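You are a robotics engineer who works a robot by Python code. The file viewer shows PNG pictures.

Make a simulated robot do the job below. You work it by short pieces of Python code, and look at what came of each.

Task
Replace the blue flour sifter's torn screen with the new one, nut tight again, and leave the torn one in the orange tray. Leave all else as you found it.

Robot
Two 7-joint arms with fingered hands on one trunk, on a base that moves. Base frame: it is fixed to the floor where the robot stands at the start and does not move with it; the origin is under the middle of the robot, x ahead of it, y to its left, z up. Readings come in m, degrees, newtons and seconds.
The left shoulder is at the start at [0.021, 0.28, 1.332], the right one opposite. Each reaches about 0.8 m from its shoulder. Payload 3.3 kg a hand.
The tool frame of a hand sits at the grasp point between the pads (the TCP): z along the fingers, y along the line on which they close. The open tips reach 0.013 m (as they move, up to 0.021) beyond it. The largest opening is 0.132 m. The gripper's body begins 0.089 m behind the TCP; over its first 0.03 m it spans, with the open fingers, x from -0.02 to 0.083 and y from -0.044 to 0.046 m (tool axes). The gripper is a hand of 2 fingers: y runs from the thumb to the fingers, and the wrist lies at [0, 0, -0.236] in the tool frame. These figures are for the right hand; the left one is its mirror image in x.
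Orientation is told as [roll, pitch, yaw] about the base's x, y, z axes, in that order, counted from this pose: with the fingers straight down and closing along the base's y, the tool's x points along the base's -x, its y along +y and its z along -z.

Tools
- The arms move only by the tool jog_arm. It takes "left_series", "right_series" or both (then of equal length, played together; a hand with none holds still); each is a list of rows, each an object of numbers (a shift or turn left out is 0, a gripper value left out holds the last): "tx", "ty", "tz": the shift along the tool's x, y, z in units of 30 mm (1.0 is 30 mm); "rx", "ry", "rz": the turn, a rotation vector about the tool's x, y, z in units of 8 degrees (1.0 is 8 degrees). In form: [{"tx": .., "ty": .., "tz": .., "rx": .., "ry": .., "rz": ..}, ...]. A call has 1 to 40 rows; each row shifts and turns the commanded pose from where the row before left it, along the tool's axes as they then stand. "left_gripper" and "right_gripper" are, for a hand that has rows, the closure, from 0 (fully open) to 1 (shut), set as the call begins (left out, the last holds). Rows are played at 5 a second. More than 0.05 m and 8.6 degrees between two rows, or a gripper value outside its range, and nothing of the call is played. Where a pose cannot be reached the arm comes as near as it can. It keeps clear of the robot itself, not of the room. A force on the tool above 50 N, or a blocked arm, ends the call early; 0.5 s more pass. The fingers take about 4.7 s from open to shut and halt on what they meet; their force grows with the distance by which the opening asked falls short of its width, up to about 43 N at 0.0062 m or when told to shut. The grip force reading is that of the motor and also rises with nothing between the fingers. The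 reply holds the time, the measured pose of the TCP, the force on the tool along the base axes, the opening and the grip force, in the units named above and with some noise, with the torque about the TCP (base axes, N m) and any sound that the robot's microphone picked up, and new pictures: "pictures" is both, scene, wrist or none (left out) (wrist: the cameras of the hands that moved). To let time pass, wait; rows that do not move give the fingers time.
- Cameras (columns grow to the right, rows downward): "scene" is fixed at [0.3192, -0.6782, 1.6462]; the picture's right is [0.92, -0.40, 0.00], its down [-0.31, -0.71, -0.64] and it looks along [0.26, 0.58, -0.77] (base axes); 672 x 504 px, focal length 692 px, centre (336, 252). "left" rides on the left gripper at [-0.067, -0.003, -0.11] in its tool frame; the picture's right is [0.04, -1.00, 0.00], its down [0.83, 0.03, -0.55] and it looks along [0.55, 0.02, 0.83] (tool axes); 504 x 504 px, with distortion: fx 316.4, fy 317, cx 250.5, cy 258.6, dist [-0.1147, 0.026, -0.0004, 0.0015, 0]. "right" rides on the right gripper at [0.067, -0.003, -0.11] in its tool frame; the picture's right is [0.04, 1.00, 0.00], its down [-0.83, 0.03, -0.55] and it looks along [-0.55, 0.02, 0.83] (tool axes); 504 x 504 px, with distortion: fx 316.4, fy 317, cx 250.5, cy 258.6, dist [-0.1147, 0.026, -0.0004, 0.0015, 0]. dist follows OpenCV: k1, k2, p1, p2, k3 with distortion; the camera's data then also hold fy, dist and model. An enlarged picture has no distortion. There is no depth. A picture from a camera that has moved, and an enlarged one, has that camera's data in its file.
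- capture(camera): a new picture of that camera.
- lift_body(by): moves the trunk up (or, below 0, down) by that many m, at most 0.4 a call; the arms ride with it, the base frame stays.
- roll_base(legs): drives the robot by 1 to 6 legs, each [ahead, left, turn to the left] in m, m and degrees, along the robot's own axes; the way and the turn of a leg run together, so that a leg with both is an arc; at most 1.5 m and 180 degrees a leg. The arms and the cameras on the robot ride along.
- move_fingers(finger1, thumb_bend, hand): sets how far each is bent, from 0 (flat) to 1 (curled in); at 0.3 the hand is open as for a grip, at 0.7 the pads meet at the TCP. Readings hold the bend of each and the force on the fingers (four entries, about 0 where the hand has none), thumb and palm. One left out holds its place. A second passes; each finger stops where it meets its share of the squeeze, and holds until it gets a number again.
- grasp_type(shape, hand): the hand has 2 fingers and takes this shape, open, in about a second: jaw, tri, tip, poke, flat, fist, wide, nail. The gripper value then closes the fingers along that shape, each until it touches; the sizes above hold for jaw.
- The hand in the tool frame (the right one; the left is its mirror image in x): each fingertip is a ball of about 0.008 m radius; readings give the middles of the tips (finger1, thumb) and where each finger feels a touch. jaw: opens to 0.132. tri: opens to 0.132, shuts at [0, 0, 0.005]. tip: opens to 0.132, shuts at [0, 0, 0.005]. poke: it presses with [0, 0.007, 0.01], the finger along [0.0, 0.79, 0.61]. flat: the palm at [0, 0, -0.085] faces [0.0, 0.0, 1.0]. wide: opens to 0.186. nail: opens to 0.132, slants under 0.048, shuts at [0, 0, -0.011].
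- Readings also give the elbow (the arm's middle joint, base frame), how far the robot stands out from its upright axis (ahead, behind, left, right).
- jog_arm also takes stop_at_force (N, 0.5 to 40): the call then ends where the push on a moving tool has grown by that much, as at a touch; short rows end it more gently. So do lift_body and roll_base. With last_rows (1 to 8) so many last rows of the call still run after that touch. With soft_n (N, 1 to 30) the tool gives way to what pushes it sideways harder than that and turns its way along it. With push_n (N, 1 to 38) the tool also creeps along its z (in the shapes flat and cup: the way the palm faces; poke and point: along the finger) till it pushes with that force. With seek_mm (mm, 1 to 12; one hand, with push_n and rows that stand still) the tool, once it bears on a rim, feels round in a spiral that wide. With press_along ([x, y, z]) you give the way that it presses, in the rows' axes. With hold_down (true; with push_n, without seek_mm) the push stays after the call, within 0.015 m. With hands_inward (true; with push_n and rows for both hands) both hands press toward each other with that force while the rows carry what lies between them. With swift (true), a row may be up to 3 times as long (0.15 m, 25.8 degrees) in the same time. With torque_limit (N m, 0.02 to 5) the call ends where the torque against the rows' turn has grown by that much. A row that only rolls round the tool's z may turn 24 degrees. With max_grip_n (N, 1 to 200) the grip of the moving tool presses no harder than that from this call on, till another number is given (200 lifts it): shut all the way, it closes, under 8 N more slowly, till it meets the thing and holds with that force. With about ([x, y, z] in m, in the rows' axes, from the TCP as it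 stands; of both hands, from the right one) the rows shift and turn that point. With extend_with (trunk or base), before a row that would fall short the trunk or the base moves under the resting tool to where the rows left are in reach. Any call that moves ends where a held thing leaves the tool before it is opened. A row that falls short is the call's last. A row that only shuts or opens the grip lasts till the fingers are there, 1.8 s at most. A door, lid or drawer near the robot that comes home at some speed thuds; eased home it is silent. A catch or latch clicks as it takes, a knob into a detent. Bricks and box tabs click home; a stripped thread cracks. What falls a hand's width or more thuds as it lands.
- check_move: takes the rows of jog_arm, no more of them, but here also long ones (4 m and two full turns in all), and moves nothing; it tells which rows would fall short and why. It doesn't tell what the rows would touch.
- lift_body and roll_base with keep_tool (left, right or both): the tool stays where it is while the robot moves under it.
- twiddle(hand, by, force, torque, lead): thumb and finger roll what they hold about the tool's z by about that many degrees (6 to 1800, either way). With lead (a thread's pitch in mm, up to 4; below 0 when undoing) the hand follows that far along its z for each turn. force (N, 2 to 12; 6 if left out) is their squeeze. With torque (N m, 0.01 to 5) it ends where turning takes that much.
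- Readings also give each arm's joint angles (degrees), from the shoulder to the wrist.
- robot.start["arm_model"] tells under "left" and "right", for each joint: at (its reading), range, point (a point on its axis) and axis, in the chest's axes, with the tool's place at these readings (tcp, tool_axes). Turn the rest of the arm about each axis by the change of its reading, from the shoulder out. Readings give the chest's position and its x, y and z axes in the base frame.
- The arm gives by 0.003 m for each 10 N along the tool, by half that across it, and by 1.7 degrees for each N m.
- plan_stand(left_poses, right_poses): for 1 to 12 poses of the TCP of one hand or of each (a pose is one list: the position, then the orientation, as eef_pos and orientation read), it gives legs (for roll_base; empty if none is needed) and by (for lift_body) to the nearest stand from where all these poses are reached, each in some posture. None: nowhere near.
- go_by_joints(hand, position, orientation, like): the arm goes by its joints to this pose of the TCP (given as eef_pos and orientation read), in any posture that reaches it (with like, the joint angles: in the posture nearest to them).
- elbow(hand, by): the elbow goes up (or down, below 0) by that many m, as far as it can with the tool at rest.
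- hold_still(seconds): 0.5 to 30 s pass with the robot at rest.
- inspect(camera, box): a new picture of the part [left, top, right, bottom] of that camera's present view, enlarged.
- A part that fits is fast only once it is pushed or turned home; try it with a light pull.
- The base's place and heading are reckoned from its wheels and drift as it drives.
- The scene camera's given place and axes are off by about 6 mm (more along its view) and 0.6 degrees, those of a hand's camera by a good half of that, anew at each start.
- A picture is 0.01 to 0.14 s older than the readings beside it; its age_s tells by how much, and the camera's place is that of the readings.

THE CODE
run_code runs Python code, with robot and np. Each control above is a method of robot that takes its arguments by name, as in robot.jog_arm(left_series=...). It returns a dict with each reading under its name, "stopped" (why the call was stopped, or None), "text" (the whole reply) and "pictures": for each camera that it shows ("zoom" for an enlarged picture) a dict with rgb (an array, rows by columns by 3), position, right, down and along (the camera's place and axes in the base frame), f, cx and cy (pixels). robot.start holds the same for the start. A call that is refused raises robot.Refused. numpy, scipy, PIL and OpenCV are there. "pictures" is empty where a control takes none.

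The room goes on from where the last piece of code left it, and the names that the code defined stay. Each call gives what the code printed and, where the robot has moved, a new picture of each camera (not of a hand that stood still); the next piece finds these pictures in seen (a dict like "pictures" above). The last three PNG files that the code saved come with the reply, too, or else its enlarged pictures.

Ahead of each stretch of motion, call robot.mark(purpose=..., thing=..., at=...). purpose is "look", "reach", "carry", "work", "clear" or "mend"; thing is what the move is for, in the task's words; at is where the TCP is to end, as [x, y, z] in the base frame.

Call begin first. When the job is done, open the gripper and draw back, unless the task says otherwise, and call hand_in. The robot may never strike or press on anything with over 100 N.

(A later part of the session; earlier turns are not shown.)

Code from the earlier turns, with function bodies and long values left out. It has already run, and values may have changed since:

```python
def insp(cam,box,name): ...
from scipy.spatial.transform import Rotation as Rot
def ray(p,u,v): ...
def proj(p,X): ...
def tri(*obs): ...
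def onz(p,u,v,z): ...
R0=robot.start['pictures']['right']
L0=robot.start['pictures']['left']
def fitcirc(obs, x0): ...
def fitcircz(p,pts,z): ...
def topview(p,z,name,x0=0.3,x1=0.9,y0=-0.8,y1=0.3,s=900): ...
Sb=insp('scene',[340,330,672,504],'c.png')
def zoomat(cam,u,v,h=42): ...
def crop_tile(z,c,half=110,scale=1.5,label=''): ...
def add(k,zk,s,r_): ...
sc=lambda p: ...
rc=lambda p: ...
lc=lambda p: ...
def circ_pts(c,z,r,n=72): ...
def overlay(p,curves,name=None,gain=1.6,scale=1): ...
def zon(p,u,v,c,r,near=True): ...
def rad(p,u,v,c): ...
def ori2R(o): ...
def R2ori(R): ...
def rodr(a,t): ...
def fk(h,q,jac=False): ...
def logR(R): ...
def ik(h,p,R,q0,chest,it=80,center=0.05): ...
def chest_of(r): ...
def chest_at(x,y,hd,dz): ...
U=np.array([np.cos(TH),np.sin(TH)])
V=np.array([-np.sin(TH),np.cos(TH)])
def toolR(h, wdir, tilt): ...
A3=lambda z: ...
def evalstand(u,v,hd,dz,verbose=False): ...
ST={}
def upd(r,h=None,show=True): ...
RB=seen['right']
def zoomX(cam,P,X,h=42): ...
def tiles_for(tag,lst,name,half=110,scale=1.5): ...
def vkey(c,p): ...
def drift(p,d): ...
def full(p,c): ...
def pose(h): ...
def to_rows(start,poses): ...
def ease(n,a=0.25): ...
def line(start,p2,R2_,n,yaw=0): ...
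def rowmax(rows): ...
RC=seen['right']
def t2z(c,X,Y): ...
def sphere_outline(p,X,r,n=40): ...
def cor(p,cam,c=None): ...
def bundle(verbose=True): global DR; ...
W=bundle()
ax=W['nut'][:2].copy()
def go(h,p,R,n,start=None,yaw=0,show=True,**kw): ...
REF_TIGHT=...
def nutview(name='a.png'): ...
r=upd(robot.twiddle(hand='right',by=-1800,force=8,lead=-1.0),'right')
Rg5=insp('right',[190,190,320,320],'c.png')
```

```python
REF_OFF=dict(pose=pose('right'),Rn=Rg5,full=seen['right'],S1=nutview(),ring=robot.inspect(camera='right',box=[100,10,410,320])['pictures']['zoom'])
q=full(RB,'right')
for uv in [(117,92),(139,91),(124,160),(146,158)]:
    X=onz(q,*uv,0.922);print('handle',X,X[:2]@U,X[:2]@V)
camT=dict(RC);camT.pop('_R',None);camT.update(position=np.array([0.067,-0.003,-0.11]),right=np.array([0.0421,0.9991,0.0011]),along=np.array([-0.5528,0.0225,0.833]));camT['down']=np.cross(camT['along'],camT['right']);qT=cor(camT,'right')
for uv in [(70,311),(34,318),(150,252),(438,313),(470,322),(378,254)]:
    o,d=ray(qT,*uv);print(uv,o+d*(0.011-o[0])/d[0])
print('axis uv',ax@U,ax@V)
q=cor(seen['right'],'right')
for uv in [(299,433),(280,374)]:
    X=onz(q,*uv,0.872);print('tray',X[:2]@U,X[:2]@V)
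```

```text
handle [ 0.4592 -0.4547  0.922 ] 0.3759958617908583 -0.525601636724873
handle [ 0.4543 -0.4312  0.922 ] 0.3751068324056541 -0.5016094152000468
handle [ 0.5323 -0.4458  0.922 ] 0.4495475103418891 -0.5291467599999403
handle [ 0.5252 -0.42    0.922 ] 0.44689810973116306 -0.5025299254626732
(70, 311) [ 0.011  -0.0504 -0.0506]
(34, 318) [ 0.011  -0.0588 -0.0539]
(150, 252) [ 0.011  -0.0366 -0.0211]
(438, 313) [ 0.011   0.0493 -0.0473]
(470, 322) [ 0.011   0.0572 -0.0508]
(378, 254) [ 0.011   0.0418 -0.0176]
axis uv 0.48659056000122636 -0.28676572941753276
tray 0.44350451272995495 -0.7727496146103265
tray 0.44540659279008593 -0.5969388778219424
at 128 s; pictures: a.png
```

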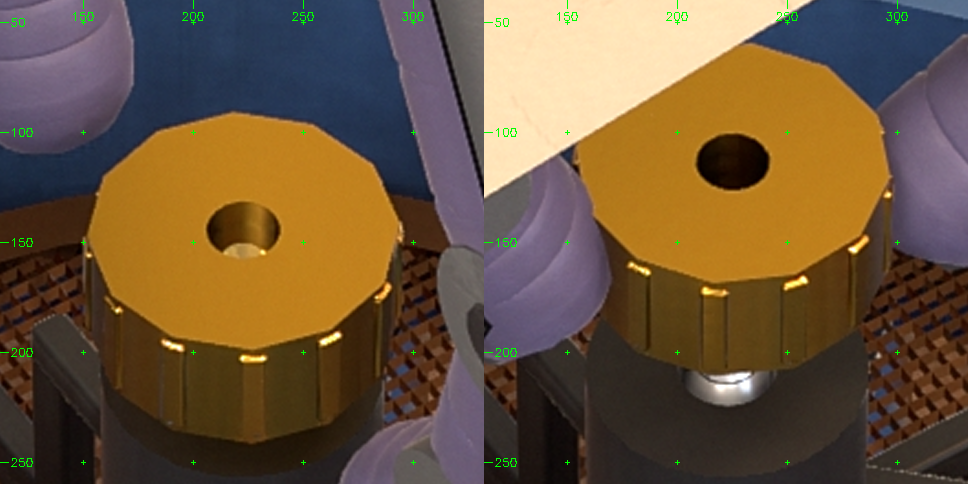

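```python
def rounded(P,rad):
    P=[np.array(p,float) for p in P];out=[P[0]];rad=np.broadcast_to(rad,(max(len(P)-2,1),))
    for i in range(1,len(P)-1):
        a,b=P[i-1]-P[i],P[i+1]-P[i];la,lb=np.linalg.norm(a),np.linalg.norm(b)
        ra=min(rad[i-1],la*(1 if i==1 else .5));rb=min(rad[i-1],lb*(1 if i==len(P)-2 else .5))
        A,B=P[i]+a/la*ra,P[i]+b/lb*rb
        out+=[(1-t)**2*A+2*t*(1-t)*P[i]+t*t*B for t in np.linspace(0,1,12)]
    out.append(P[-1]);return np.array(out)
def path(start,P,R2_,n,rad=0.02,rot=(0,1),a=0.3):
    Q=rounded([start[0]]+list(P),rad);L=np.r_[0,np.cumsum(np.linalg.norm(np.diff(Q,axis=0),axis=1))]
    w=Rot.from_matrix(R2_@start[1].T).as_rotvec();out=[]
    for i,s in enumerate(ease(n,a)):
        t=np.clip(((i+1)/n-rot[0])/(rot[1]-rot[0]),0,1);t=np.interp(t,np.linspace(0,1,41),np.r_[0,ease(40,0.2)])
        out.append((np.array([np.interp(s*L[-1],L,Q[:,k]) for k in range(3)]),Rot.from_rotvec(w*t).as_matrix()@start[1]))
    return out
def rel(h,d,n,R=None):
    R=pose(h)[1] if R is None else R;t=R.T@np.array(d,float)/0.03/n;return [dict(tx=float(t[0]),ty=float(t[1]),tz=float(t[2]))]*n
spot=0.39*U-0.415*V;RT=toolR('right',186,0)
s=pose('right');pp=path(s,[np.r_[s[0][:2],1.068],np.r_[spot,1.06],np.r_[spot,0.88]],RT,22,rad=[0.012,0.05],rot=(0.2,0.8))
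rows=to_rows(s,pp);print(rowmax(rows));print(np.array([p for p,_ in pp]))
c=robot.check_move(right_series=rows);print(c['text'])
if 'every row' in c['text']:
    robot.mark(purpose='carry',thing='nut',at=[float(spot[0]),float(spot[1]),0.867])
    r=upd(robot.jog_arm(right_series=rows),'right')
    z=insp('scene',[300,340,420,430],'a.png');z2=insp('right',[190,190,320,320],'b.png');S_post=insp('scene',[295,205,407,289],'c.png')
```

```text
(np.float64(0.020747728336419247), np.float64(6.923936621570583))
[[ 0.5284 -0.2011  1.044 ]
 [ 0.5284 -0.2011  1.0508]
 [ 0.5281 -0.2017  1.0607]
 [ 0.5235 -0.2105  1.0674]
 [ 0.516  -0.2249  1.0667]
 [ 0.5071 -0.2421  1.0657]
 [ 0.4975 -0.2604  1.0647]
 [ 0.4879 -0.2788  1.0636]
 [ 0.4784 -0.2972  1.0626]
 [ 0.4689 -0.3153  1.0594]
 [ 0.4607 -0.3312  1.0492]
 [ 0.4558 -0.3406  1.0317]
 [ 0.4544 -0.3433  1.0113]
 [ 0.4543 -0.3434  0.9905]
 [ 0.4543 -0.3434  0.9698]
 [ 0.4543 -0.3434  0.949 ]
 [ 0.4543 -0.3434  0.9297]
 [ 0.4543 -0.3434  0.9134]
 [ 0.4543 -0.3434  0.9004]
 [ 0.4543 -0.3434  0.8904]
 [ 0.4543 -0.3434  0.8836]
 [ 0.4543 -0.3434  0.88  ]]
every row is in reach
right fingertips at the last pose, as now bent (base frame): [[0.457, -0.362, 0.875], [0.453, -0.324, 0.876]]
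t: 133.9
right_eef_pos: [0.4553, -0.3429, 0.8797]
right_orientation: [0.0, -0.3, -173.9]
right_force: [-0.5, 0.1, -0.7]
right_wrist_torque: [-0.01, 0.01, 0.01]
right_gripper_width: 0.0235
right_gripper_force: 35.3
right_shape: tip
right_bend: [0.64, 0.63]
right_finger forces: [31.5, 0.0, 0.0, 0.0, 31.5, 0.0]
right_fingertips: [[-0.0001, 0.0179, 0.0041], [0.0003, -0.0182, 0.0038]]
right_touch: [[-0.0008, 0.0143, 0.0034], [0.0005, -0.013, 0.0027]]
right_joint angles: [84.3, 34.0, -124.6, 122.2, -58.9, -23.5, -93.3]
right_elbow: [0.5015, -0.5108, 1.288]
right joints allow a turn about the tool's z of: [270.0, -80.0]
robot x, y, heading: [0.1662, -0.138, 9.7]
chest position: [0.1696, -0.14, 1.3296]
at 134 s; pictures: scene, right, a.png, b.png, c.png
```

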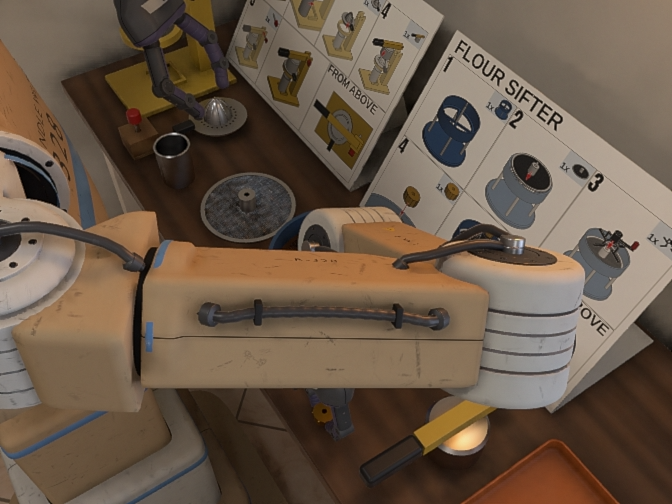

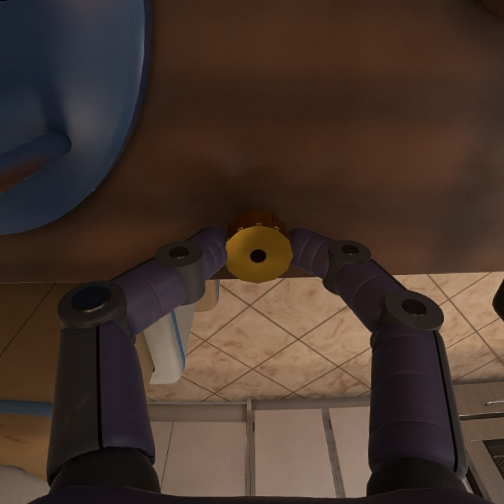

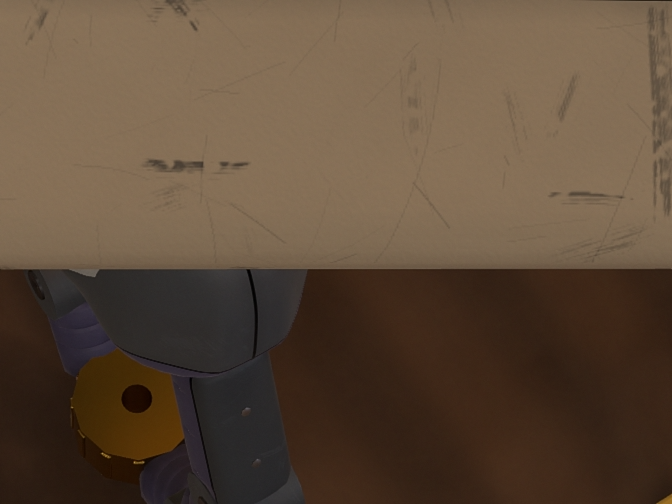

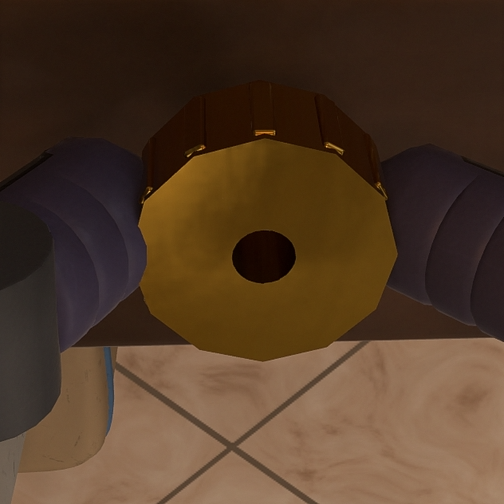

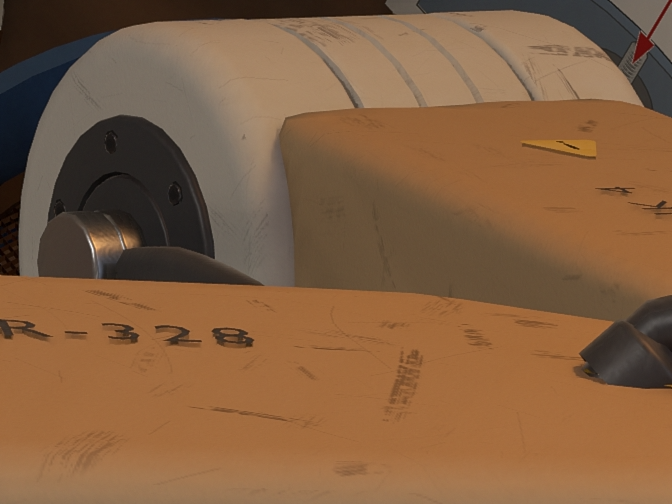

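```python
r=upd(robot.jog_arm(right_series=rel('right',[0,0,-0.008],2)+rel('right',[0,0,-0.015],10),stop_at_force=2.5),'right')
z2=insp('right',[190,190,320,320],'b.png')
```

```text
t: 136.1
right_eef_pos: [0.4554, -0.3437, 0.8653]
right_orientation: [0.0, -0.3, -173.9]
right_force: [-0.4, -0.4, 2.2]
right_wrist_torque: [0.01, -0.01, -0.01]
right_gripper_width: 0.0236
right_gripper_force: 34.9
right_shape: tip
right_bend: [0.64, 0.63]
right_finger forces: [31.6, 0.0, 0.1, 0.1, 31.4, 0.1]
right_fingertips: [[-0.0001, 0.0179, 0.0041], [0.0003, -0.0182, 0.0038]]
right_touch: [[-0.0006, 0.014, 0.004], [0.0008, -0.013, 0.0034]]
right_joint angles: [81.7, 33.5, -125.0, 119.3, -57.1, -24.6, -95.8]
right_elbow: [0.5034, -0.5107, 1.2729]
right joints allow a turn about the tool's z of: [270.0, -80.0]
robot x, y, heading: [0.1662, -0.138, 9.6]
chest position: [0.1694, -0.14, 1.3296]
stopped in row 9 (right hand): the force on the tool changed by as much as was asked; the commanded pose now lies on the row's line, as far along as the tool got
at 136 s; pictures: scene, right, b.png
```

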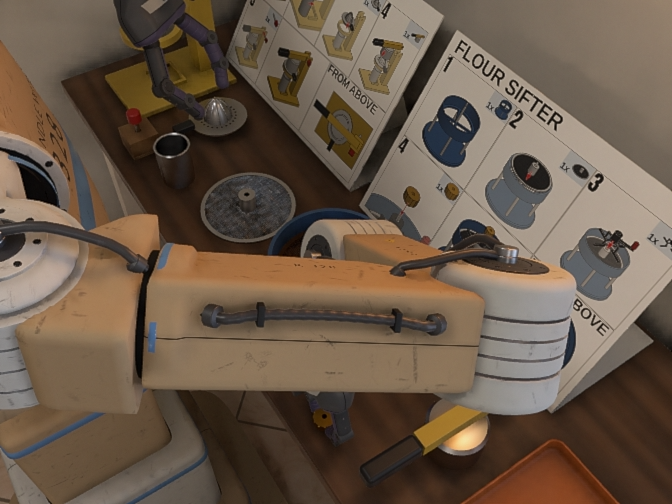

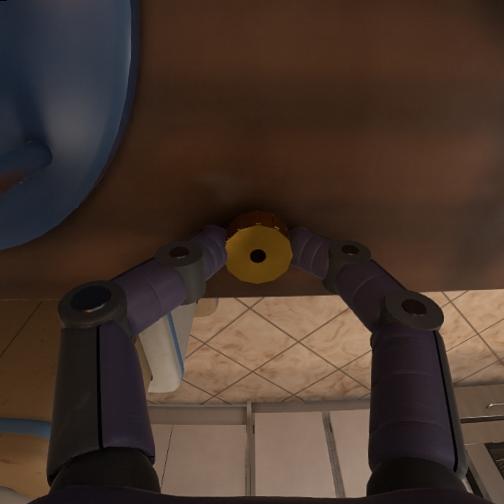

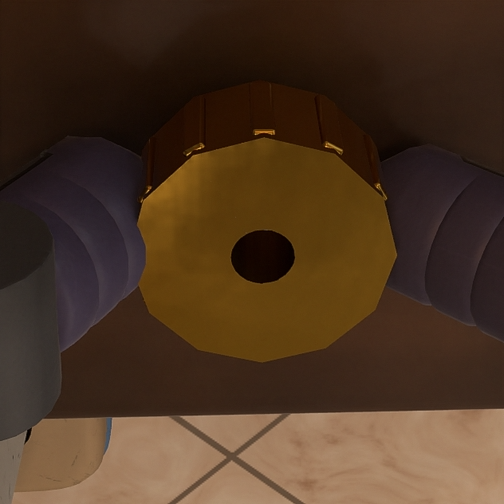

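```python
NUT_SET=pose('right')
robot.mark(purpose='clear',thing='nut',at=[float(spot[0]),float(spot[1]),0.865])
r=upd(robot.jog_arm(right_series=[{}],right_gripper=0.67),'right')
NUT_REST=insp('right',[190,190,320,320],'b.png');z=insp('scene',[290,380,360,440],'a.png')
```

```text
t: 137.2
right_eef_pos: [0.4553, -0.3436, 0.8634]
right_orientation: [0.0, -0.3, -173.9]
right_force: [-0.6, -1.0, 0.1]
right_mean force: [-0.27, 0.33, 1.05]
right_wrist_torque: [0.01, 0.01, 0.04]
right_gripper_width: 0.045
right_gripper_force: 0.1
right_shape: tip
right_bend: [0.57, 0.56]
right_finger forces: [0.1, 0.0, 0.1, 0.0, 0.0, 0.1]
right_fingertips: [[-0.0005, 0.0297, 0.0047], [0.0004, -0.0305, 0.0052]]
right_joint angles: [81.6, 33.6, -125.1, 119.3, -57.0, -24.7, -96.0]
right_elbow: [0.5026, -0.5103, 1.2777]
right joints allow a turn about the tool's z of: [270.0, -80.0]
robot x, y, heading: [0.1662, -0.138, 9.7]
chest position: [0.1695, -0.14, 1.3296]
at 137 s; pictures: scene, right, b.png, a.png
```

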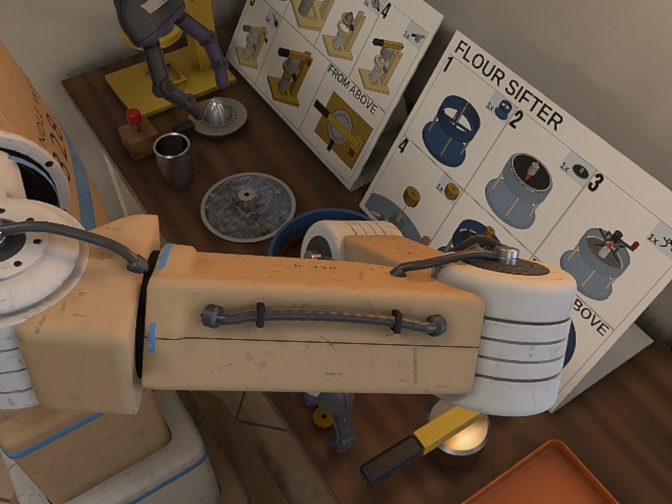

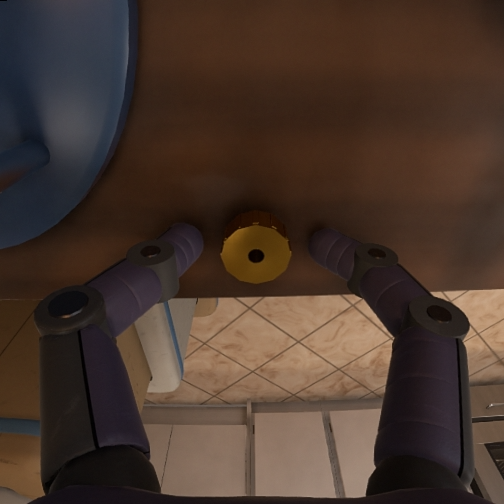

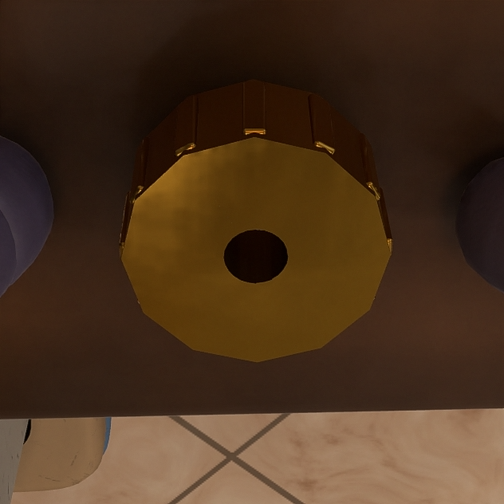

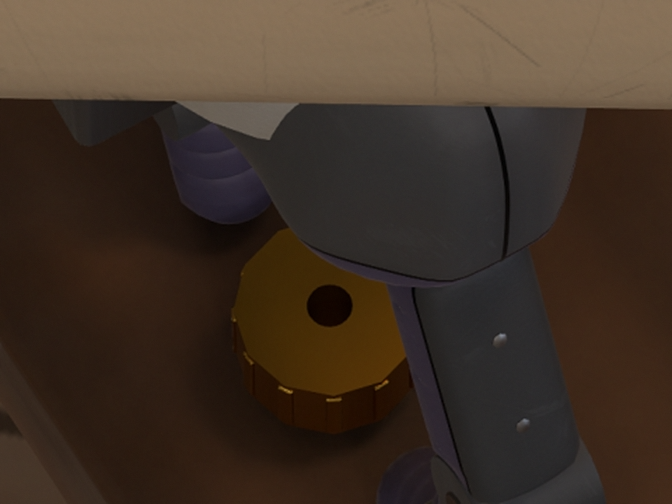

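```python
NUT_OPEN=pose('right');NUT_FULL=seen['right']
RL=toolR('left',135,30.3)
def tcp_for(g,R,d=0.0045): return np.array(g)-R[:,2]*d
s=pose('right');pr=path(s,[np.r_[s[0][:2],0.99],[0.49,-0.365,1.05]],toolR('right',210,10),15,rad=0.04,rot=(0.55,1));rr=to_rows(s,pr)
s=pose('left');g=tcp_for(A3(1.05),RL);pl=path(s,[g+[0,0,0.035],g],RL,13,rad=0.04);rl=[{}]*2+to_rows(s,pl)
print(rowmax(rr),rowmax(rl[2:]))
c=robot.check_move(left_series=rl,right_series=rr);print(c['text'])
if 'every row' in c['text']:
    robot.mark(purpose='reach',thing="the sifter's agitator",at=[float(v) for v in tcp_for(A3(1.005),RL)])
    r=upd(robot.jog_arm(left_series=rl,right_series=rr))
    LD=insp('left',[190,180,320,310],'a.png');S_post=insp('scene',[295,205,407,289],'c.png')
```

```text
(np.float64(0.017329326720390562), np.float64(4.594968220174863)) (np.float64(0.024030955472895056), np.float64(0.02753398726553459))
right hand would fall short: row 15 (row 15: joint 3, 4 at its end (1 is at the shoulder); short by 0.004 m and 2.0 degrees; the last pose is in reach with the trunk moved by 0.05 m; with extend_with the robot looks for a place from which the rows are in reach)
left fingertips at the last pose, as now bent (base frame): [[0.549, -0.178, 1.049], [0.505, -0.222, 1.049]]
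right fingertips at the last pose, as now bent (base frame): [[0.505, -0.39, 1.047], [0.474, -0.338, 1.046]]
at 137 s; pictures: scene
```

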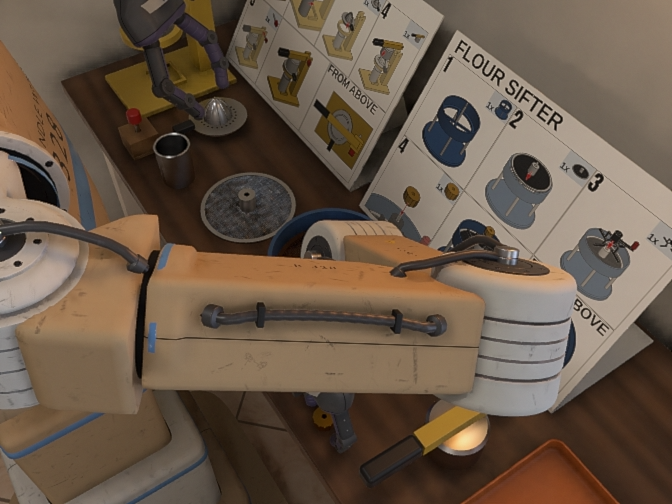

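```python
TRAY=0.527*U-0.683*V
def seq_check(h,seq,start=None):
    s=start or pose(h);pp=[];cur=s
    for p,R,n in seq:
        w=Rot.from_matrix(R@cur[1].T).as_rotvec();p=np.array(p,float)
        pp+=[(cur[0]+(p-cur[0])*t,Rot.from_rotvec(w*t).as_matrix()@cur[1]) for t in np.arange(1,n+1)/n];cur=(p,R)
    return robot.check_move(**{h+'_series':to_rows(s,pp)})['text'].split('\n')[0]
ch=chest_of(ST)
for wd in (245,255,265):
    RS=toolR('right',wd,30.3);RY=toolR('right',175,30.3);RW=toolR('right',255,30.3)
    seq=[(np.r_[spot,0.97],RT,2),([0.53,-0.36,1.05],toolR('right',230,5),3),(tcp_for(A3(1.05),RS),RS,3),(tcp_for(A3(0.97),RS),RS,2),(tcp_for(A3(1.065),RS),RS,2),(np.r_[TRAY,1.03],RY,6),(np.r_[TRAY,0.875],RY,3),(np.r_[TRAY,1.0],RY,3),(A3(1.07),RS,5),([0.488,0.035,1.03],RW,4),([0.488,0.035,0.872],RW,3)]
    print(wd,seq_check('right',seq))
    q=np.array(ST['right_joint angles'])
    for p,R,n in seq:
        q,e,mg,Ps=ik('right',p,R,q,ch);print('  ',np.round(p,2),q.round(0),round(e*1000,1),round(mg),Ps[3].round(2))
```

```text
245 every row is in reach
   [ 0.45 -0.34  0.97] [  98.   37. -118.  135.  -69.  -12.  -81.] 0.0 9 [ 0.5  -0.52  1.35]
   [ 0.53 -0.36  1.05] [ 114.   47. -116.  128.  -70.    4. -141.] 0.0 14 [ 0.47 -0.57  1.41]
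   [ 0.53 -0.2   1.05] [  98.   40. -104.  133.  -54.  -18. -148.] 0.0 11 [ 0.49 -0.54  1.36]
   [ 0.53 -0.2   0.97] [  84.   40. -108.  125.  -44.  -28. -164.] 0.0 8 [ 0.49 -0.54  1.3 ]
   [ 0.53 -0.2   1.07] [  99.   41. -100.  134.  -57.  -16. -146.] 0.0 10 [ 0.49 -0.54  1.36]
   [ 0.63 -0.58  1.03] [  91.   87.  -99.  114.  -58.  -23. -144.] 0.0 26 [ 0.32 -0.69  1.33]
   [ 0.63 -0.58  0.88] [  65.   75. -110.   97.  -19.  -26. -156.] 0.0 16 [ 0.36 -0.67  1.28]
   [ 0.63 -0.58  1.  ] [  79.   86.  -95.  112.  -50.  -25. -147.] 0.0 25 [ 0.33 -0.69  1.32]
   [ 0.53 -0.2   1.07] [  95.   41.  -95.  133.  -62.  -16. -146.] 0.0 11 [ 0.49 -0.54  1.35]
   [0.49 0.04 1.03] [  96.   -8. -105.   94.  -49.  -13. -146.] 0.0 15 [ 0.5  -0.3   1.35]
   [0.49 0.04 0.87] [  77.  -14. -126.   75.  -27.  -16. -159.] 0.0 9 [ 0.48 -0.28  1.25]
255 every row is in reach
   [ 0.45 -0.34  0.97] [  98.   37. -118.  135.  -69.  -12.  -81.] 0.0 9 [ 0.5  -0.52  1.35]
   [ 0.53 -0.36  1.05] [ 114.   47. -116.  128.  -70.    4. -141.] 0.0 14 [ 0.47 -0.57  1.41]
   [ 0.53 -0.2   1.05] [  99.   43. -105.  129.  -50.  -10. -163.] 0.0 9 [ 0.49 -0.55  1.36]
   [ 0.53 -0.2   0.97] [ 100.   35. -132.  122.  -24.  -17. -172.] 0.0 0 [ 0.5  -0.52  1.36]
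   [ 0.53 -0.2   1.07] [ 107.   42. -111.  130.  -46.   -8. -160.] 0.0 12 [ 0.49 -0.54  1.39]
   [ 0.63 -0.58  1.03] [  97.   87. -106.  114.  -58.  -23. -144.] 0.0 26 [ 0.32 -0.69  1.33]
   [ 0.63 -0.58  0.88] [  67.   75. -112.   97.  -18.  -26. -155.] 0.0 17 [ 0.37 -0.67  1.28]
   [ 0.63 -0.58  1.  ] [  80.   86.  -96.  112.  -50.  -25. -147.] 0.0 25 [ 0.33 -0.69  1.32]
   [ 0.53 -0.2   1.07] [  95.   43.  -95.  129.  -58.   -9. -161.] 0.0 11 [ 0.49 -0.55  1.35]
   [0.49 0.04 1.03] [  96.   -8. -105.   94.  -49.  -13. -146.] 0.0 15 [ 0.5  -0.3   1.35]
   [0.49 0.04 0.87] [  77.  -14. -126.   75.  -27.  -16. -159.] 0.0 9 [ 0.48 -0.28  1.25]
265 right hand would fall short: row 10 (row 10: joint 3, 7 at its end (1 is at the shoulder); short by 0.041 m and 0.0 degrees; another posture of the arm reaches the last pose; with extend_with the robot looks for a place from which the rows are in reach)
   [ 0.45 -0.34  0.97] [  98.   37. -118.  135.  -69.  -12.  -81.] 0.0 9 [ 0.5  -0.52  1.35]
   [ 0.53 -0.36  1.05] [ 114.   47. -116.  128.  -70.    4. -141.] 0.0 14 [ 0.47 -0.57  1.41]
   [ 0.53 -0.2   1.05] [ 118.   35. -134.  125.  -25.   -0. -172.] 0.0 0 [ 0.48 -0.52  1.43]
   [ 0.53 -0.2   0.97] [ 111.   23. -147.  119.  -11.   -8. -172.] 19.7 0 [ 0.51 -0.46  1.4 ]
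   [ 0.53 -0.2   1.07] [ 114.   40. -122.  125.  -36.    1. -172.] 0.0 0 [ 0.48 -0.54  1.41]
   [ 0.63 -0.58  1.03] [ 101.   87. -110.  114.  -57.  -23. -144.] 0.0 27 [ 0.32 -0.69  1.33]
   [ 0.63 -0.58  0.88] [  67.   75. -113.   97.  -18.  -26. -155.] 0.0 17 [ 0.37 -0.67  1.28]
   [ 0.63 -0.58  1.  ] [  81.   86.  -96.  112.  -50.  -25. -147.] 0.0 25 [ 0.33 -0.69  1.32]
   [ 0.53 -0.2   1.07] [ 112.   40. -119.  125.  -38.    1. -172.] 0.0 0 [ 0.48 -0.54  1.41]
   [0.49 0.04 1.03] [ 100.   -9. -110.   94.  -44.  -11. -143.] 0.0 14 [ 0.5  -0.29  1.37]
   [0.49 0.04 0.87] [  78.  -14. -126.   75.  -27.  -16. -159.] 0.0 9 [ 0.48 -0.28  1.25]
at 137 s; pictures: scene
```

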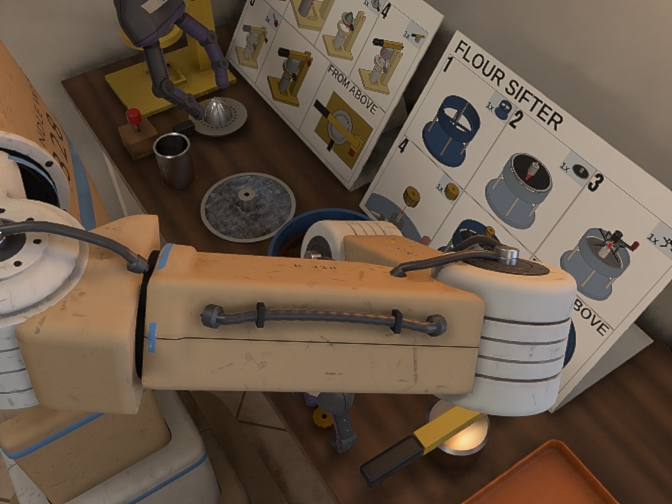

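```python
RS=toolR('right',240,30.3)
s=pose('right');pr=path(s,[np.r_[s[0][:2],0.98],[0.53,-0.365,1.05]],toolR('right',215,5),15,rad=0.04,rot=(0.5,1));rr=to_rows(s,pr)
c=robot.check_move(left_series=rl,right_series=rr);print(rowmax(rr),c['text'])
if 'every row' in c['text']:
    robot.mark(purpose='reach',thing="the sifter's agitator",at=[float(v) for v in tcp_for(A3(1.005),RL)])
    r=upd(robot.jog_arm(left_series=rl,right_series=rr))
    LD=insp('left',[190,180,320,310],'a.png');S_post=insp('scene',[295,205,407,289],'c.png')
```

```text
(np.float64(0.019074409850263815), np.float64(4.672618229282669)) every row is in reach
left fingertips at the last pose, as now bent (base frame): [[0.549, -0.178, 1.049], [0.505, -0.222, 1.049]]
right fingertips at the last pose, as now bent (base frame): [[0.547, -0.389, 1.047], [0.512, -0.339, 1.046]]
t: 141.4
left_eef_pos: [0.5245, -0.1987, 1.0535]
left_orientation: [0.3, -30.4, -45.1]
left_force: [0.7, -0.2, 1.3]
left_wrist_torque: [-0.01, 0.02, 0.03]
left_gripper_width: 0.0454
left_gripper_force: 0.1
left_shape: jaw
left_bend: [0.56, 0.56]
left_finger forces: [0.1, 0.1, 0.0, 0.0, 0.0, 0.0]
left_fingertips: [[0.0001, 0.0314, 0.0044], [-0.0005, -0.0318, 0.0045]]
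left_joint angles: [102.3, -11.7, -104.4, 98.0, -54.3, -15.9, -126.1]
left_elbow: [0.4262, 0.1035, 1.3856]
right_eef_pos: [0.5302, -0.3653, 1.0498]
right_orientation: [0.3, 5.2, -144.7]
right_force: [0.2, 0.1, -0.3]
right_wrist_torque: [0.0, -0.02, -0.01]
right_gripper_width: 0.0447
right_gripper_force: 0.1
right_shape: tip
right_bend: [0.57, 0.57]
right_finger forces: [0.1, 0.0, 0.1, 0.1, 0.0, 0.0]
right_fingertips: [[-0.0005, 0.0297, 0.0047], [0.0004, -0.0305, 0.0052]]
right_joint angles: [113.8, 46.8, -114.7, 131.0, -71.6, 2.6, -123.5]
right_elbow: [0.4665, -0.5692, 1.4073]
left joints allow a turn about the tool's z of: [50.0, -310.0]
right joints allow a turn about the tool's z of: [290.0, -40.0]
robot x, y, heading: [0.1662, -0.138, 9.6]
chest position: [0.1711, -0.1411, 1.3306]
at 141 s; pictures: scene, right, left, a.png, c.png
```

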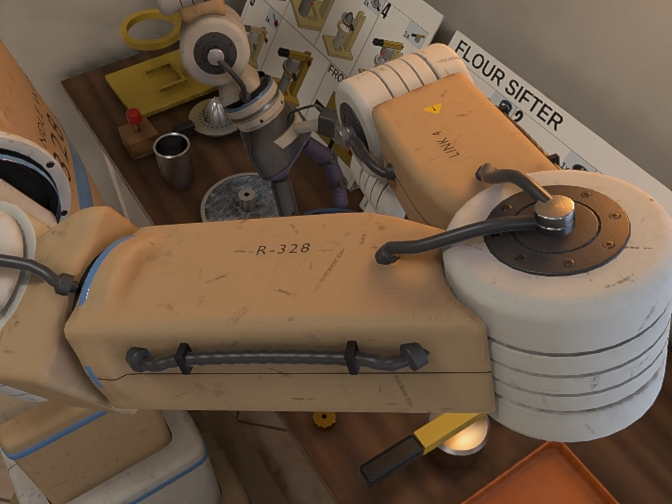

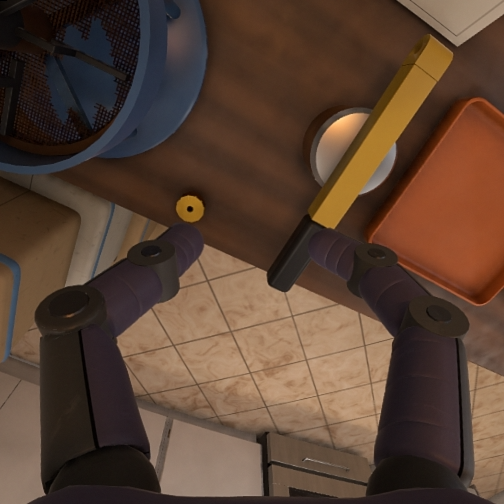

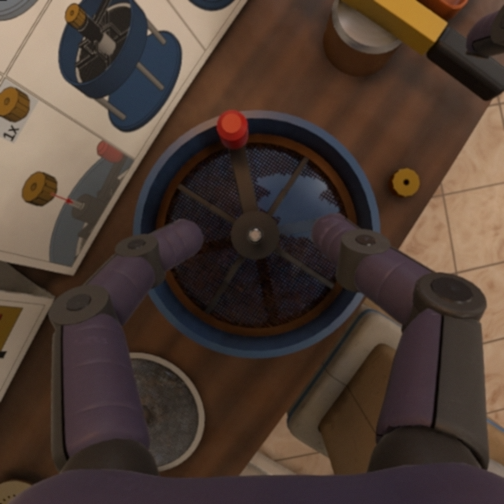

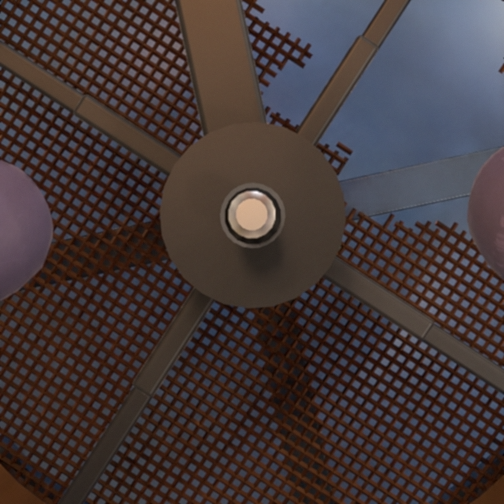

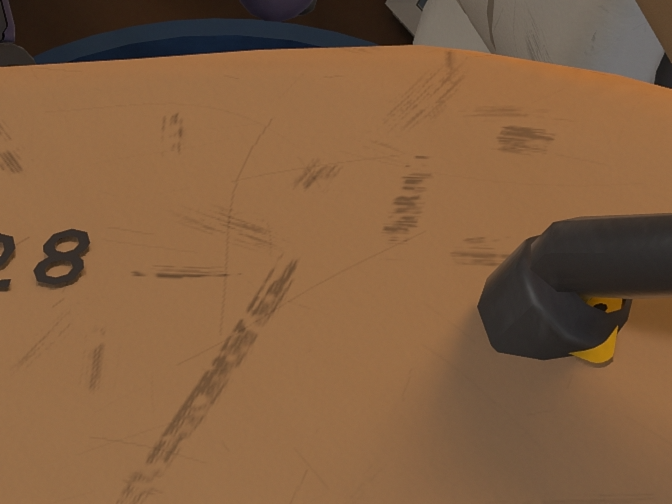

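```python
RD=seen['right'];LDf=seen['left'];RDt=robot.inspect(camera='right',box=[300,90,504,310])['pictures']['zoom']
def mount(h,P,ps):
    p,R=ps;return R.T@(P['position']-p),R.T@np.stack([P['right'],P['down'],P['along']],1)
MT={}
for h,lst in (('right',[(R0,(np.array(robot.start['right_eef_pos']),ori2R(robot.start['right_orientation']))),(REF_TIGHT['full'],REF_TIGHT['pose']),(REF_OFF['full'],REF_OFF['pose']),(NUT_FULL,NUT_OPEN),(RD,pose('right'))]),('left',[(L0,(np.array(robot.start['left_eef_pos']),ori2R(robot.start['left_orientation']))),(LDf,pose('left'))])):
    M=[mount(h,*a) for a in lst]
    for m in M:print(h,m[0],m[1][:,2],m[1][:,0])
    MT[h]=(np.array([0.067 if h=='right' else -0.067,-0.003,-0.11]),Rot.from_matrix(np.array([m[1] for m in M])).mean().as_matrix())
def pic_pose(h,P):
    Rc=Rot.from_matrix(np.stack([P['right'],P['down'],P['along']],1)).as_matrix();R=Rc@MT[h][1].T
    return P['position']-R@MT[h][0],R
q=cor(LD,'left');p,R=pic_pose('left',LD);X=onz(q,252.5,215.5,1.015)
print('cam',q['position'],'hub',X,'grasp pt',p+0.0045*R[:,2],R2ori(R),'hub dist by size',LD['f']*0.0254/185)
```

```text
right [ 0.0669 -0.0039 -0.1101] [-0.5535  0.0244  0.8325] [ 0.042   0.9991 -0.0013]
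right [ 0.0665 -0.0022 -0.1079] [-0.5521  0.0212  0.8335] [0.0425 0.9991 0.0028]
right [ 0.0677 -0.0024 -0.11  ] [-0.5516  0.0242  0.8338] [0.0441 0.9991 0.0001]
right [ 0.0674 -0.0025 -0.1103] [-0.5521  0.0236  0.8334] [0.0427 0.9991 0.0001]
right [ 0.0667 -0.0032 -0.1106] [-0.5502  0.0205  0.8347] [ 0.0371  0.9993 -0.0001]
left [-0.0663 -0.0011 -0.1115] [0.5526 0.0209 0.8331] [ 0.0394 -0.9993 -0.0011]
left [-0.0683 -0.0021 -0.11  ] [0.5527 0.0214 0.8331] [ 0.0413 -0.9991 -0.0016]
cam [ 0.527  -0.2001  1.1841] hub [ 0.5292 -0.2013  1.015 ] grasp pt [ 0.5276 -0.2004  1.0503] [  0.3156 -30.3995 -45.1638] hub dist by size 0.16641805405405405
at 141 s; pictures: 130_zoom.png
```

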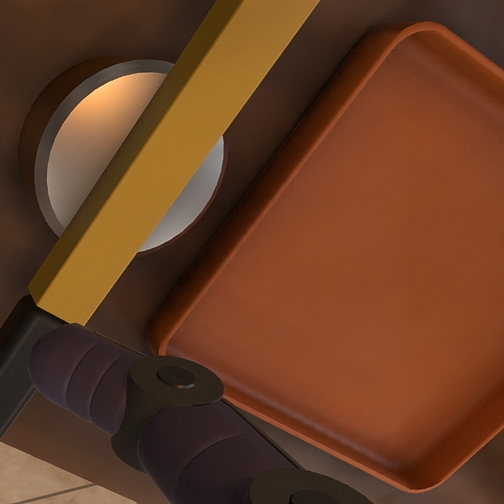

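```python
def relE(h,d,n,R=None):
    R=pose(h)[1] if R is None else R;t=R.T@np.array(d,float)/0.03;e=np.diff(np.r_[0,ease(n)])
    return [dict(tx=float(t[0]*k),ty=float(t[1]*k),tz=float(t[2]*k)) for k in e]
r=upd(robot.jog_arm(left_series=relE('left',[0.0016,-0.0005,-0.0445],5)),'left')
LE=insp('left',[190,180,320,310],'a.png')
q=cor(LE,'left');p,R=pic_pose('left',LE);print(q['position'],p+0.0045*R[:,2],R2ori(R))
RE=insp('right',[0,0,130,130],'b.png')
```

```text
t: 142.9
left_eef_pos: [0.5265, -0.1999, 1.009]
left_orientation: [0.3, -30.3, -45.1]
left_force: [0.2, -0.2, 0.0]
left_wrist_torque: [0.01, -0.06, 0.03]
left_gripper_width: 0.0454
left_gripper_force: 0.1
left_shape: jaw
left_bend: [0.56, 0.56]
left_finger forces: [0.0, 0.0, 0.0, 0.0, 0.0, 0.0]
left_fingertips: [[0.0001, 0.0314, 0.0044], [-0.0005, -0.0318, 0.0045]]
left_joint angles: [96.3, -13.1, -109.7, 94.7, -49.7, -20.1, -129.9]
left_elbow: [0.4267, 0.096, 1.351]
left joints allow a turn about the tool's z of: [40.0, -330.0]
robot x, y, heading: [0.1662, -0.138, 9.7]
chest position: [0.1711, -0.1413, 1.3306]
[ 0.5269 -0.2014  1.1393] [ 0.5277 -0.2018  1.0055] [  0.3636 -30.4839 -45.2574]
at 143 s; pictures: scene, left, a.png, b.png
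```

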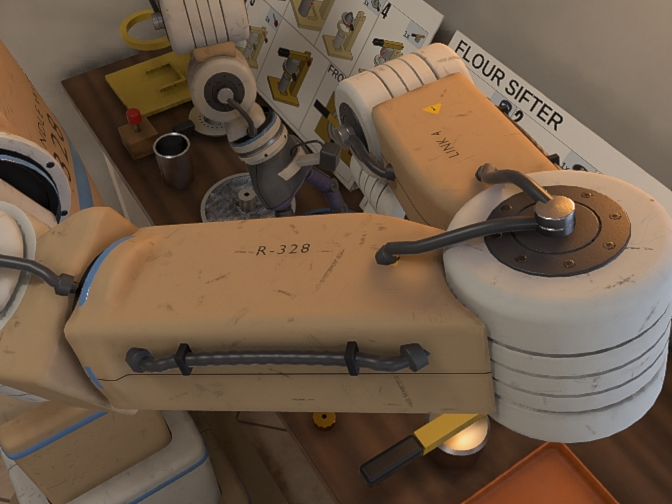

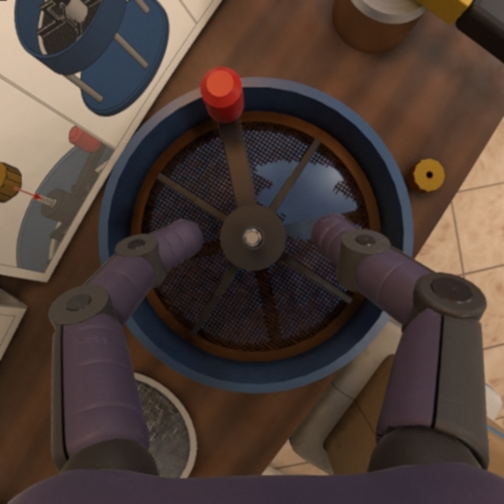

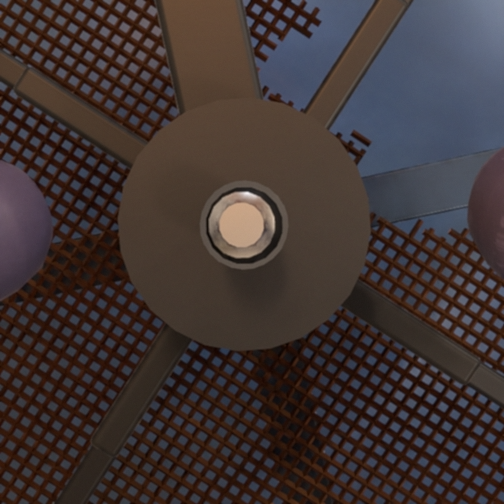

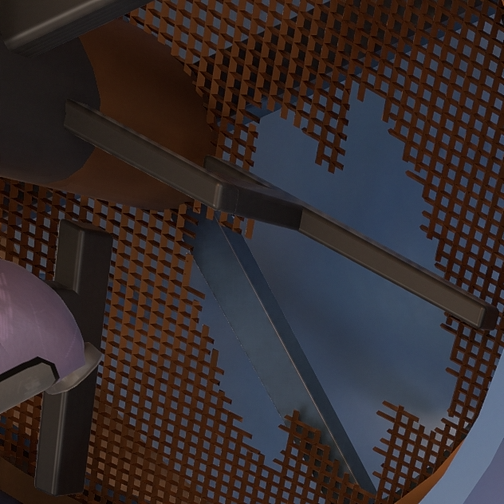

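```python
r=upd(robot.jog_arm(left_series=[dict(ty=0.0015/0.03)]+[{}]*7,left_gripper=1.0,max_grip_n=28),'left')
LF=insp('left',[190,180,320,310],'a.png');LFw=robot.inspect(camera='left',box=[85,55,425,395])['pictures']['zoom']
q=cor(LF,'left');p,R=pic_pose('left',LF);print(q['position'],p+0.0045*R[:,2],R2ori(R))
```

```text
t: 144.8
left_eef_pos: [0.5276, -0.1986, 1.0081]
left_orientation: [0.3, -30.3, -45.1]
left_force: [0.5, -2.2, -0.2]
left_mean force: [-0.14, -0.8, 0.23]
left_wrist_torque: [0.0, -0.04, -0.02]
left_gripper_width: 0.0202
left_gripper_force: 28.6
left_shape: jaw
left_bend: [0.65, 0.64]
left_finger forces: [24.9, 0.1, 0.0, 0.1, 26.4, 0.0]
left_fingertips: [[-0.0003, 0.0175, 0.0041], [-0.0002, -0.0173, 0.0041]]
left_touch: [[-0.0001, 0.0124, 0.0042], [0.0003, -0.0114, 0.0044]]
left_joint angles: [96.3, -12.8, -109.8, 94.6, -49.4, -19.9, -130.4]
left_elbow: [0.428, 0.1001, 1.3504]
left joints allow a turn about the tool's z of: [40.0, -330.0]
robot x, y, heading: [0.1662, -0.138, 9.6]
chest position: [0.1708, -0.1406, 1.3308]
[ 0.5292 -0.2     1.1389] [ 0.5296 -0.2002  1.0051] [  0.286  -30.2984 -45.1713]
at 145 s; pictures: scene, left, a.png
```

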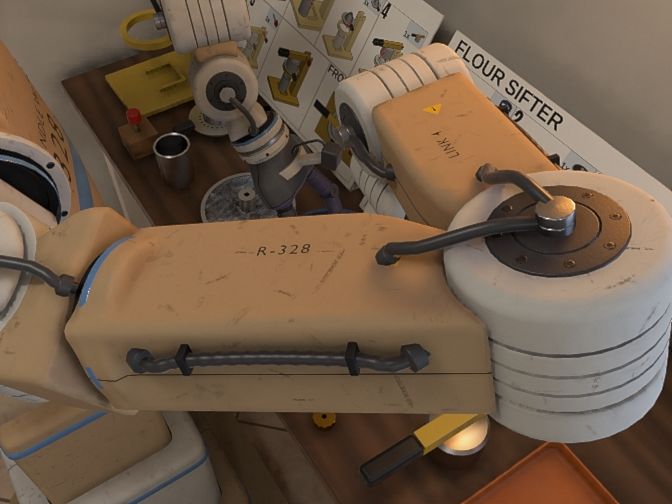

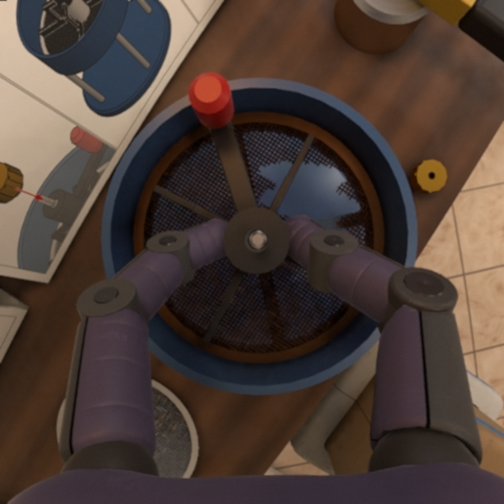

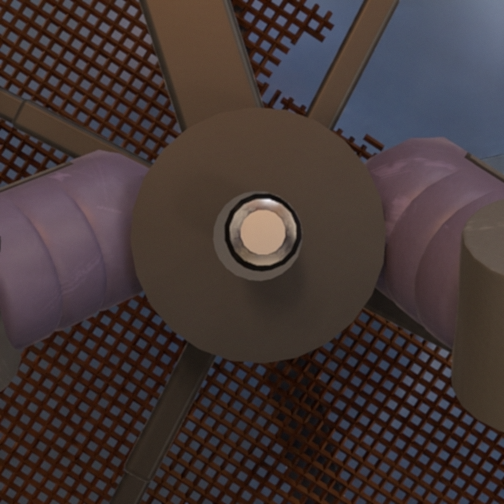

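```python
AG_GRIP=pose('left');AG_PIC=(LF,LFw,seen['left'])
HOLD=np.array([0.47,0.26,1.15])
robot.mark(purpose='carry',thing="the sifter's agitator (off the post, held aside)",at=[float(v) for v in HOLD])
r=upd(robot.jog_arm(left_series=rel('left',[-0.0003,-0.0004,0.005],1)+rel('left',[0,0,0.05],10),stop_at_force=10),'left')
LG=insp('left',[190,180,320,310],'a.png');LGw=insp('left',[85,55,425,395],'b.png')
q=cor(LG,'left');p,R=pic_pose('left',LG);print(q['position'],p+0.0045*R[:,2],R2ori(R))
```

```text
t: 147.5
left_eef_pos: [0.5273, -0.1979, 1.0642]
left_orientation: [0.3, -30.3, -45.1]
left_force: [-0.4, -0.4, 0.1]
left_wrist_torque: [-0.03, 0.03, -0.03]
left_gripper_width: 0.0202
left_gripper_force: 28.1
left_shape: jaw
left_bend: [0.65, 0.64]
left_finger forces: [26.0, 0.0, 0.1, 0.0, 26.1, 0.0]
left_fingertips: [[-0.0003, 0.0175, 0.0041], [-0.0002, -0.0173, 0.0041]]
left_touch: [[0.0002, 0.0116, 0.0043], [-0.0001, -0.0116, 0.0041]]
left_joint angles: [103.5, -11.2, -103.3, 98.2, -55.0, -14.5, -125.9]
left_elbow: [0.4212, 0.1066, 1.3887]
left joints allow a turn about the tool's z of: [50.0, -310.0]
robot x, y, heading: [0.1662, -0.138, 9.7]
chest position: [0.1708, -0.1401, 1.3308]
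[ 0.5278 -0.1986  1.1954] [ 0.5283 -0.199   1.0615] [  0.2457 -30.3938 -45.2222]
at 148 s; pictures: scene, left, a.png, b.png
```

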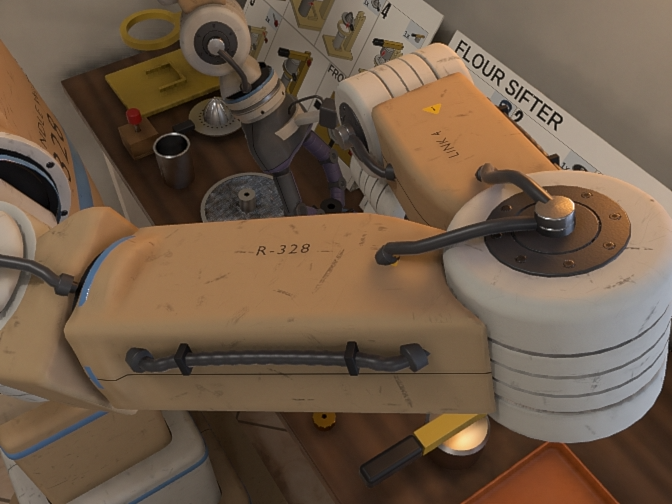

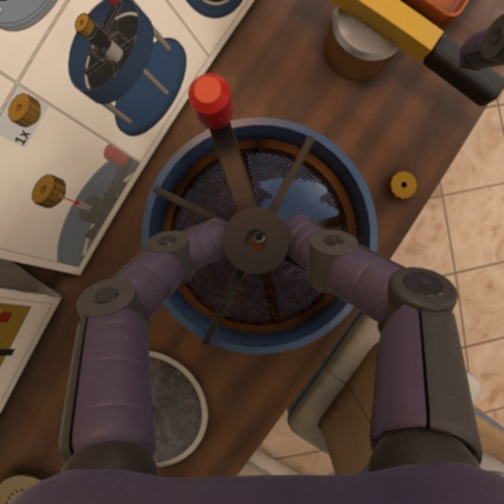

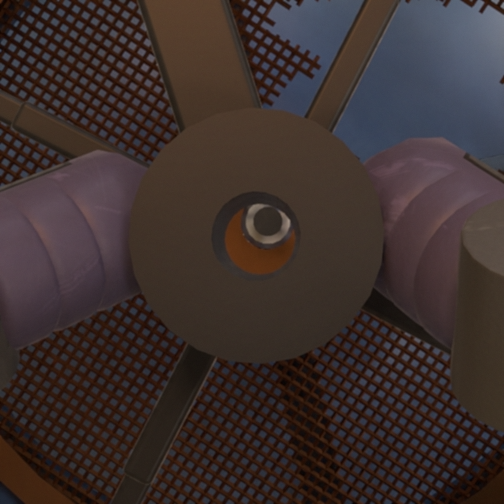

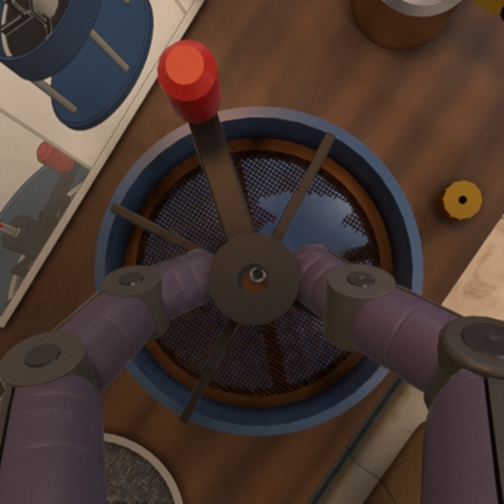

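```python
AG_UP=pose('left');AG_UP_PIC=(LG,LGw,seen['left'])
ch=chest_of(ST)
for P_,wd in [([0.5,0.21,1.12],135),([0.58,0.16,1.14],135),([0.58,0.16,1.14],165),([0.6,0.15,1.15],180),([0.62,0.14,1.16],170),([0.62,0.14,1.16],190)]:
    q,e,mg,Ps=ik('left',P_,toolR('left',wd,30.3),np.array(ST['left_joint angles']),ch);print(P_,wd,q.round(0),round(e*1000,1),round(mg),Ps[3].round(2),'v',(Ps[2:,:2]@V).round(2))
# manual planes
print('manual pts',[(round(W[k][:2]@U,3),round(W[k][2],3)) for k in ('mancorner','abovenut','nut4')])
q=cor(RDt,'right')
for uv in [(410,22),(152,340),(428,492),(280,172),(300,432),(504,408),(504,76)]:
    X=onz(q,*uv,0.870);print('tray',uv,round(X[:2]@U,4),round(X[:2]@V,4))
print(tri((q,411,23),(full(Sb,'scene'),433,373)))
```

```text
[0.5, 0.21, 1.12] 135 [ 142.   59. -147.  123.  -39.   13. -172.] 8.6 0 [0.21 0.4  1.45] v [0.19 0.36 0.23 0.21 0.19]
[0.58, 0.16, 1.14] 135 [ 120.   48. -117.  106.  -49.   15. -171.] 0.0 1 [0.29 0.37 1.43] v [0.18 0.32 0.18 0.16 0.13]
[0.58, 0.16, 1.14] 165 [ 115.   45. -106.  117.  -63.   -6. -132.] 0.0 21 [0.31 0.36 1.42] v [0.18 0.3  0.13 0.11 0.1 ]
[0.6, 0.15, 1.15] 180 [ 119.   34. -110.  113.  -67.   -7. -111.] 0.0 17 [0.34 0.32 1.45] v [0.16 0.25 0.07 0.07 0.06]
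[0.62, 0.14, 1.16] 170 [ 118.   35. -107.  107.  -63.   -3. -127.] 0.0 21 [0.34 0.32 1.44] v [0.16 0.26 0.09 0.07 0.06]
[0.62, 0.14, 1.16] 190 [ 122.   24. -113.  106.  -68.   -5.  -99.] 0.0 16 [0.36 0.28 1.47] v [0.15 0.21 0.03 0.03 0.03]
manual pts [(np.float64(0.635), np.float64(0.862)), (np.float64(0.665), np.float64(0.911)), (np.float64(0.672), np.float64(0.926))]
tray (410, 22) 0.605 -0.5946
tray (152, 340) 0.4486 -0.5886
tray (428, 492) 0.4444 -0.7829
tray (280, 172) 0.5381 -0.5889
tray (300, 432) 0.4416 -0.691
tray (504, 408) 0.5013 -0.7752
tray (504, 76) 0.6089 -0.6437
(array([ 0.6938, -0.4819,  0.8751]), [0.0006816368168873125, 0.0006816368168874034])
at 148 s; pictures: none, as the robot has not moved
```

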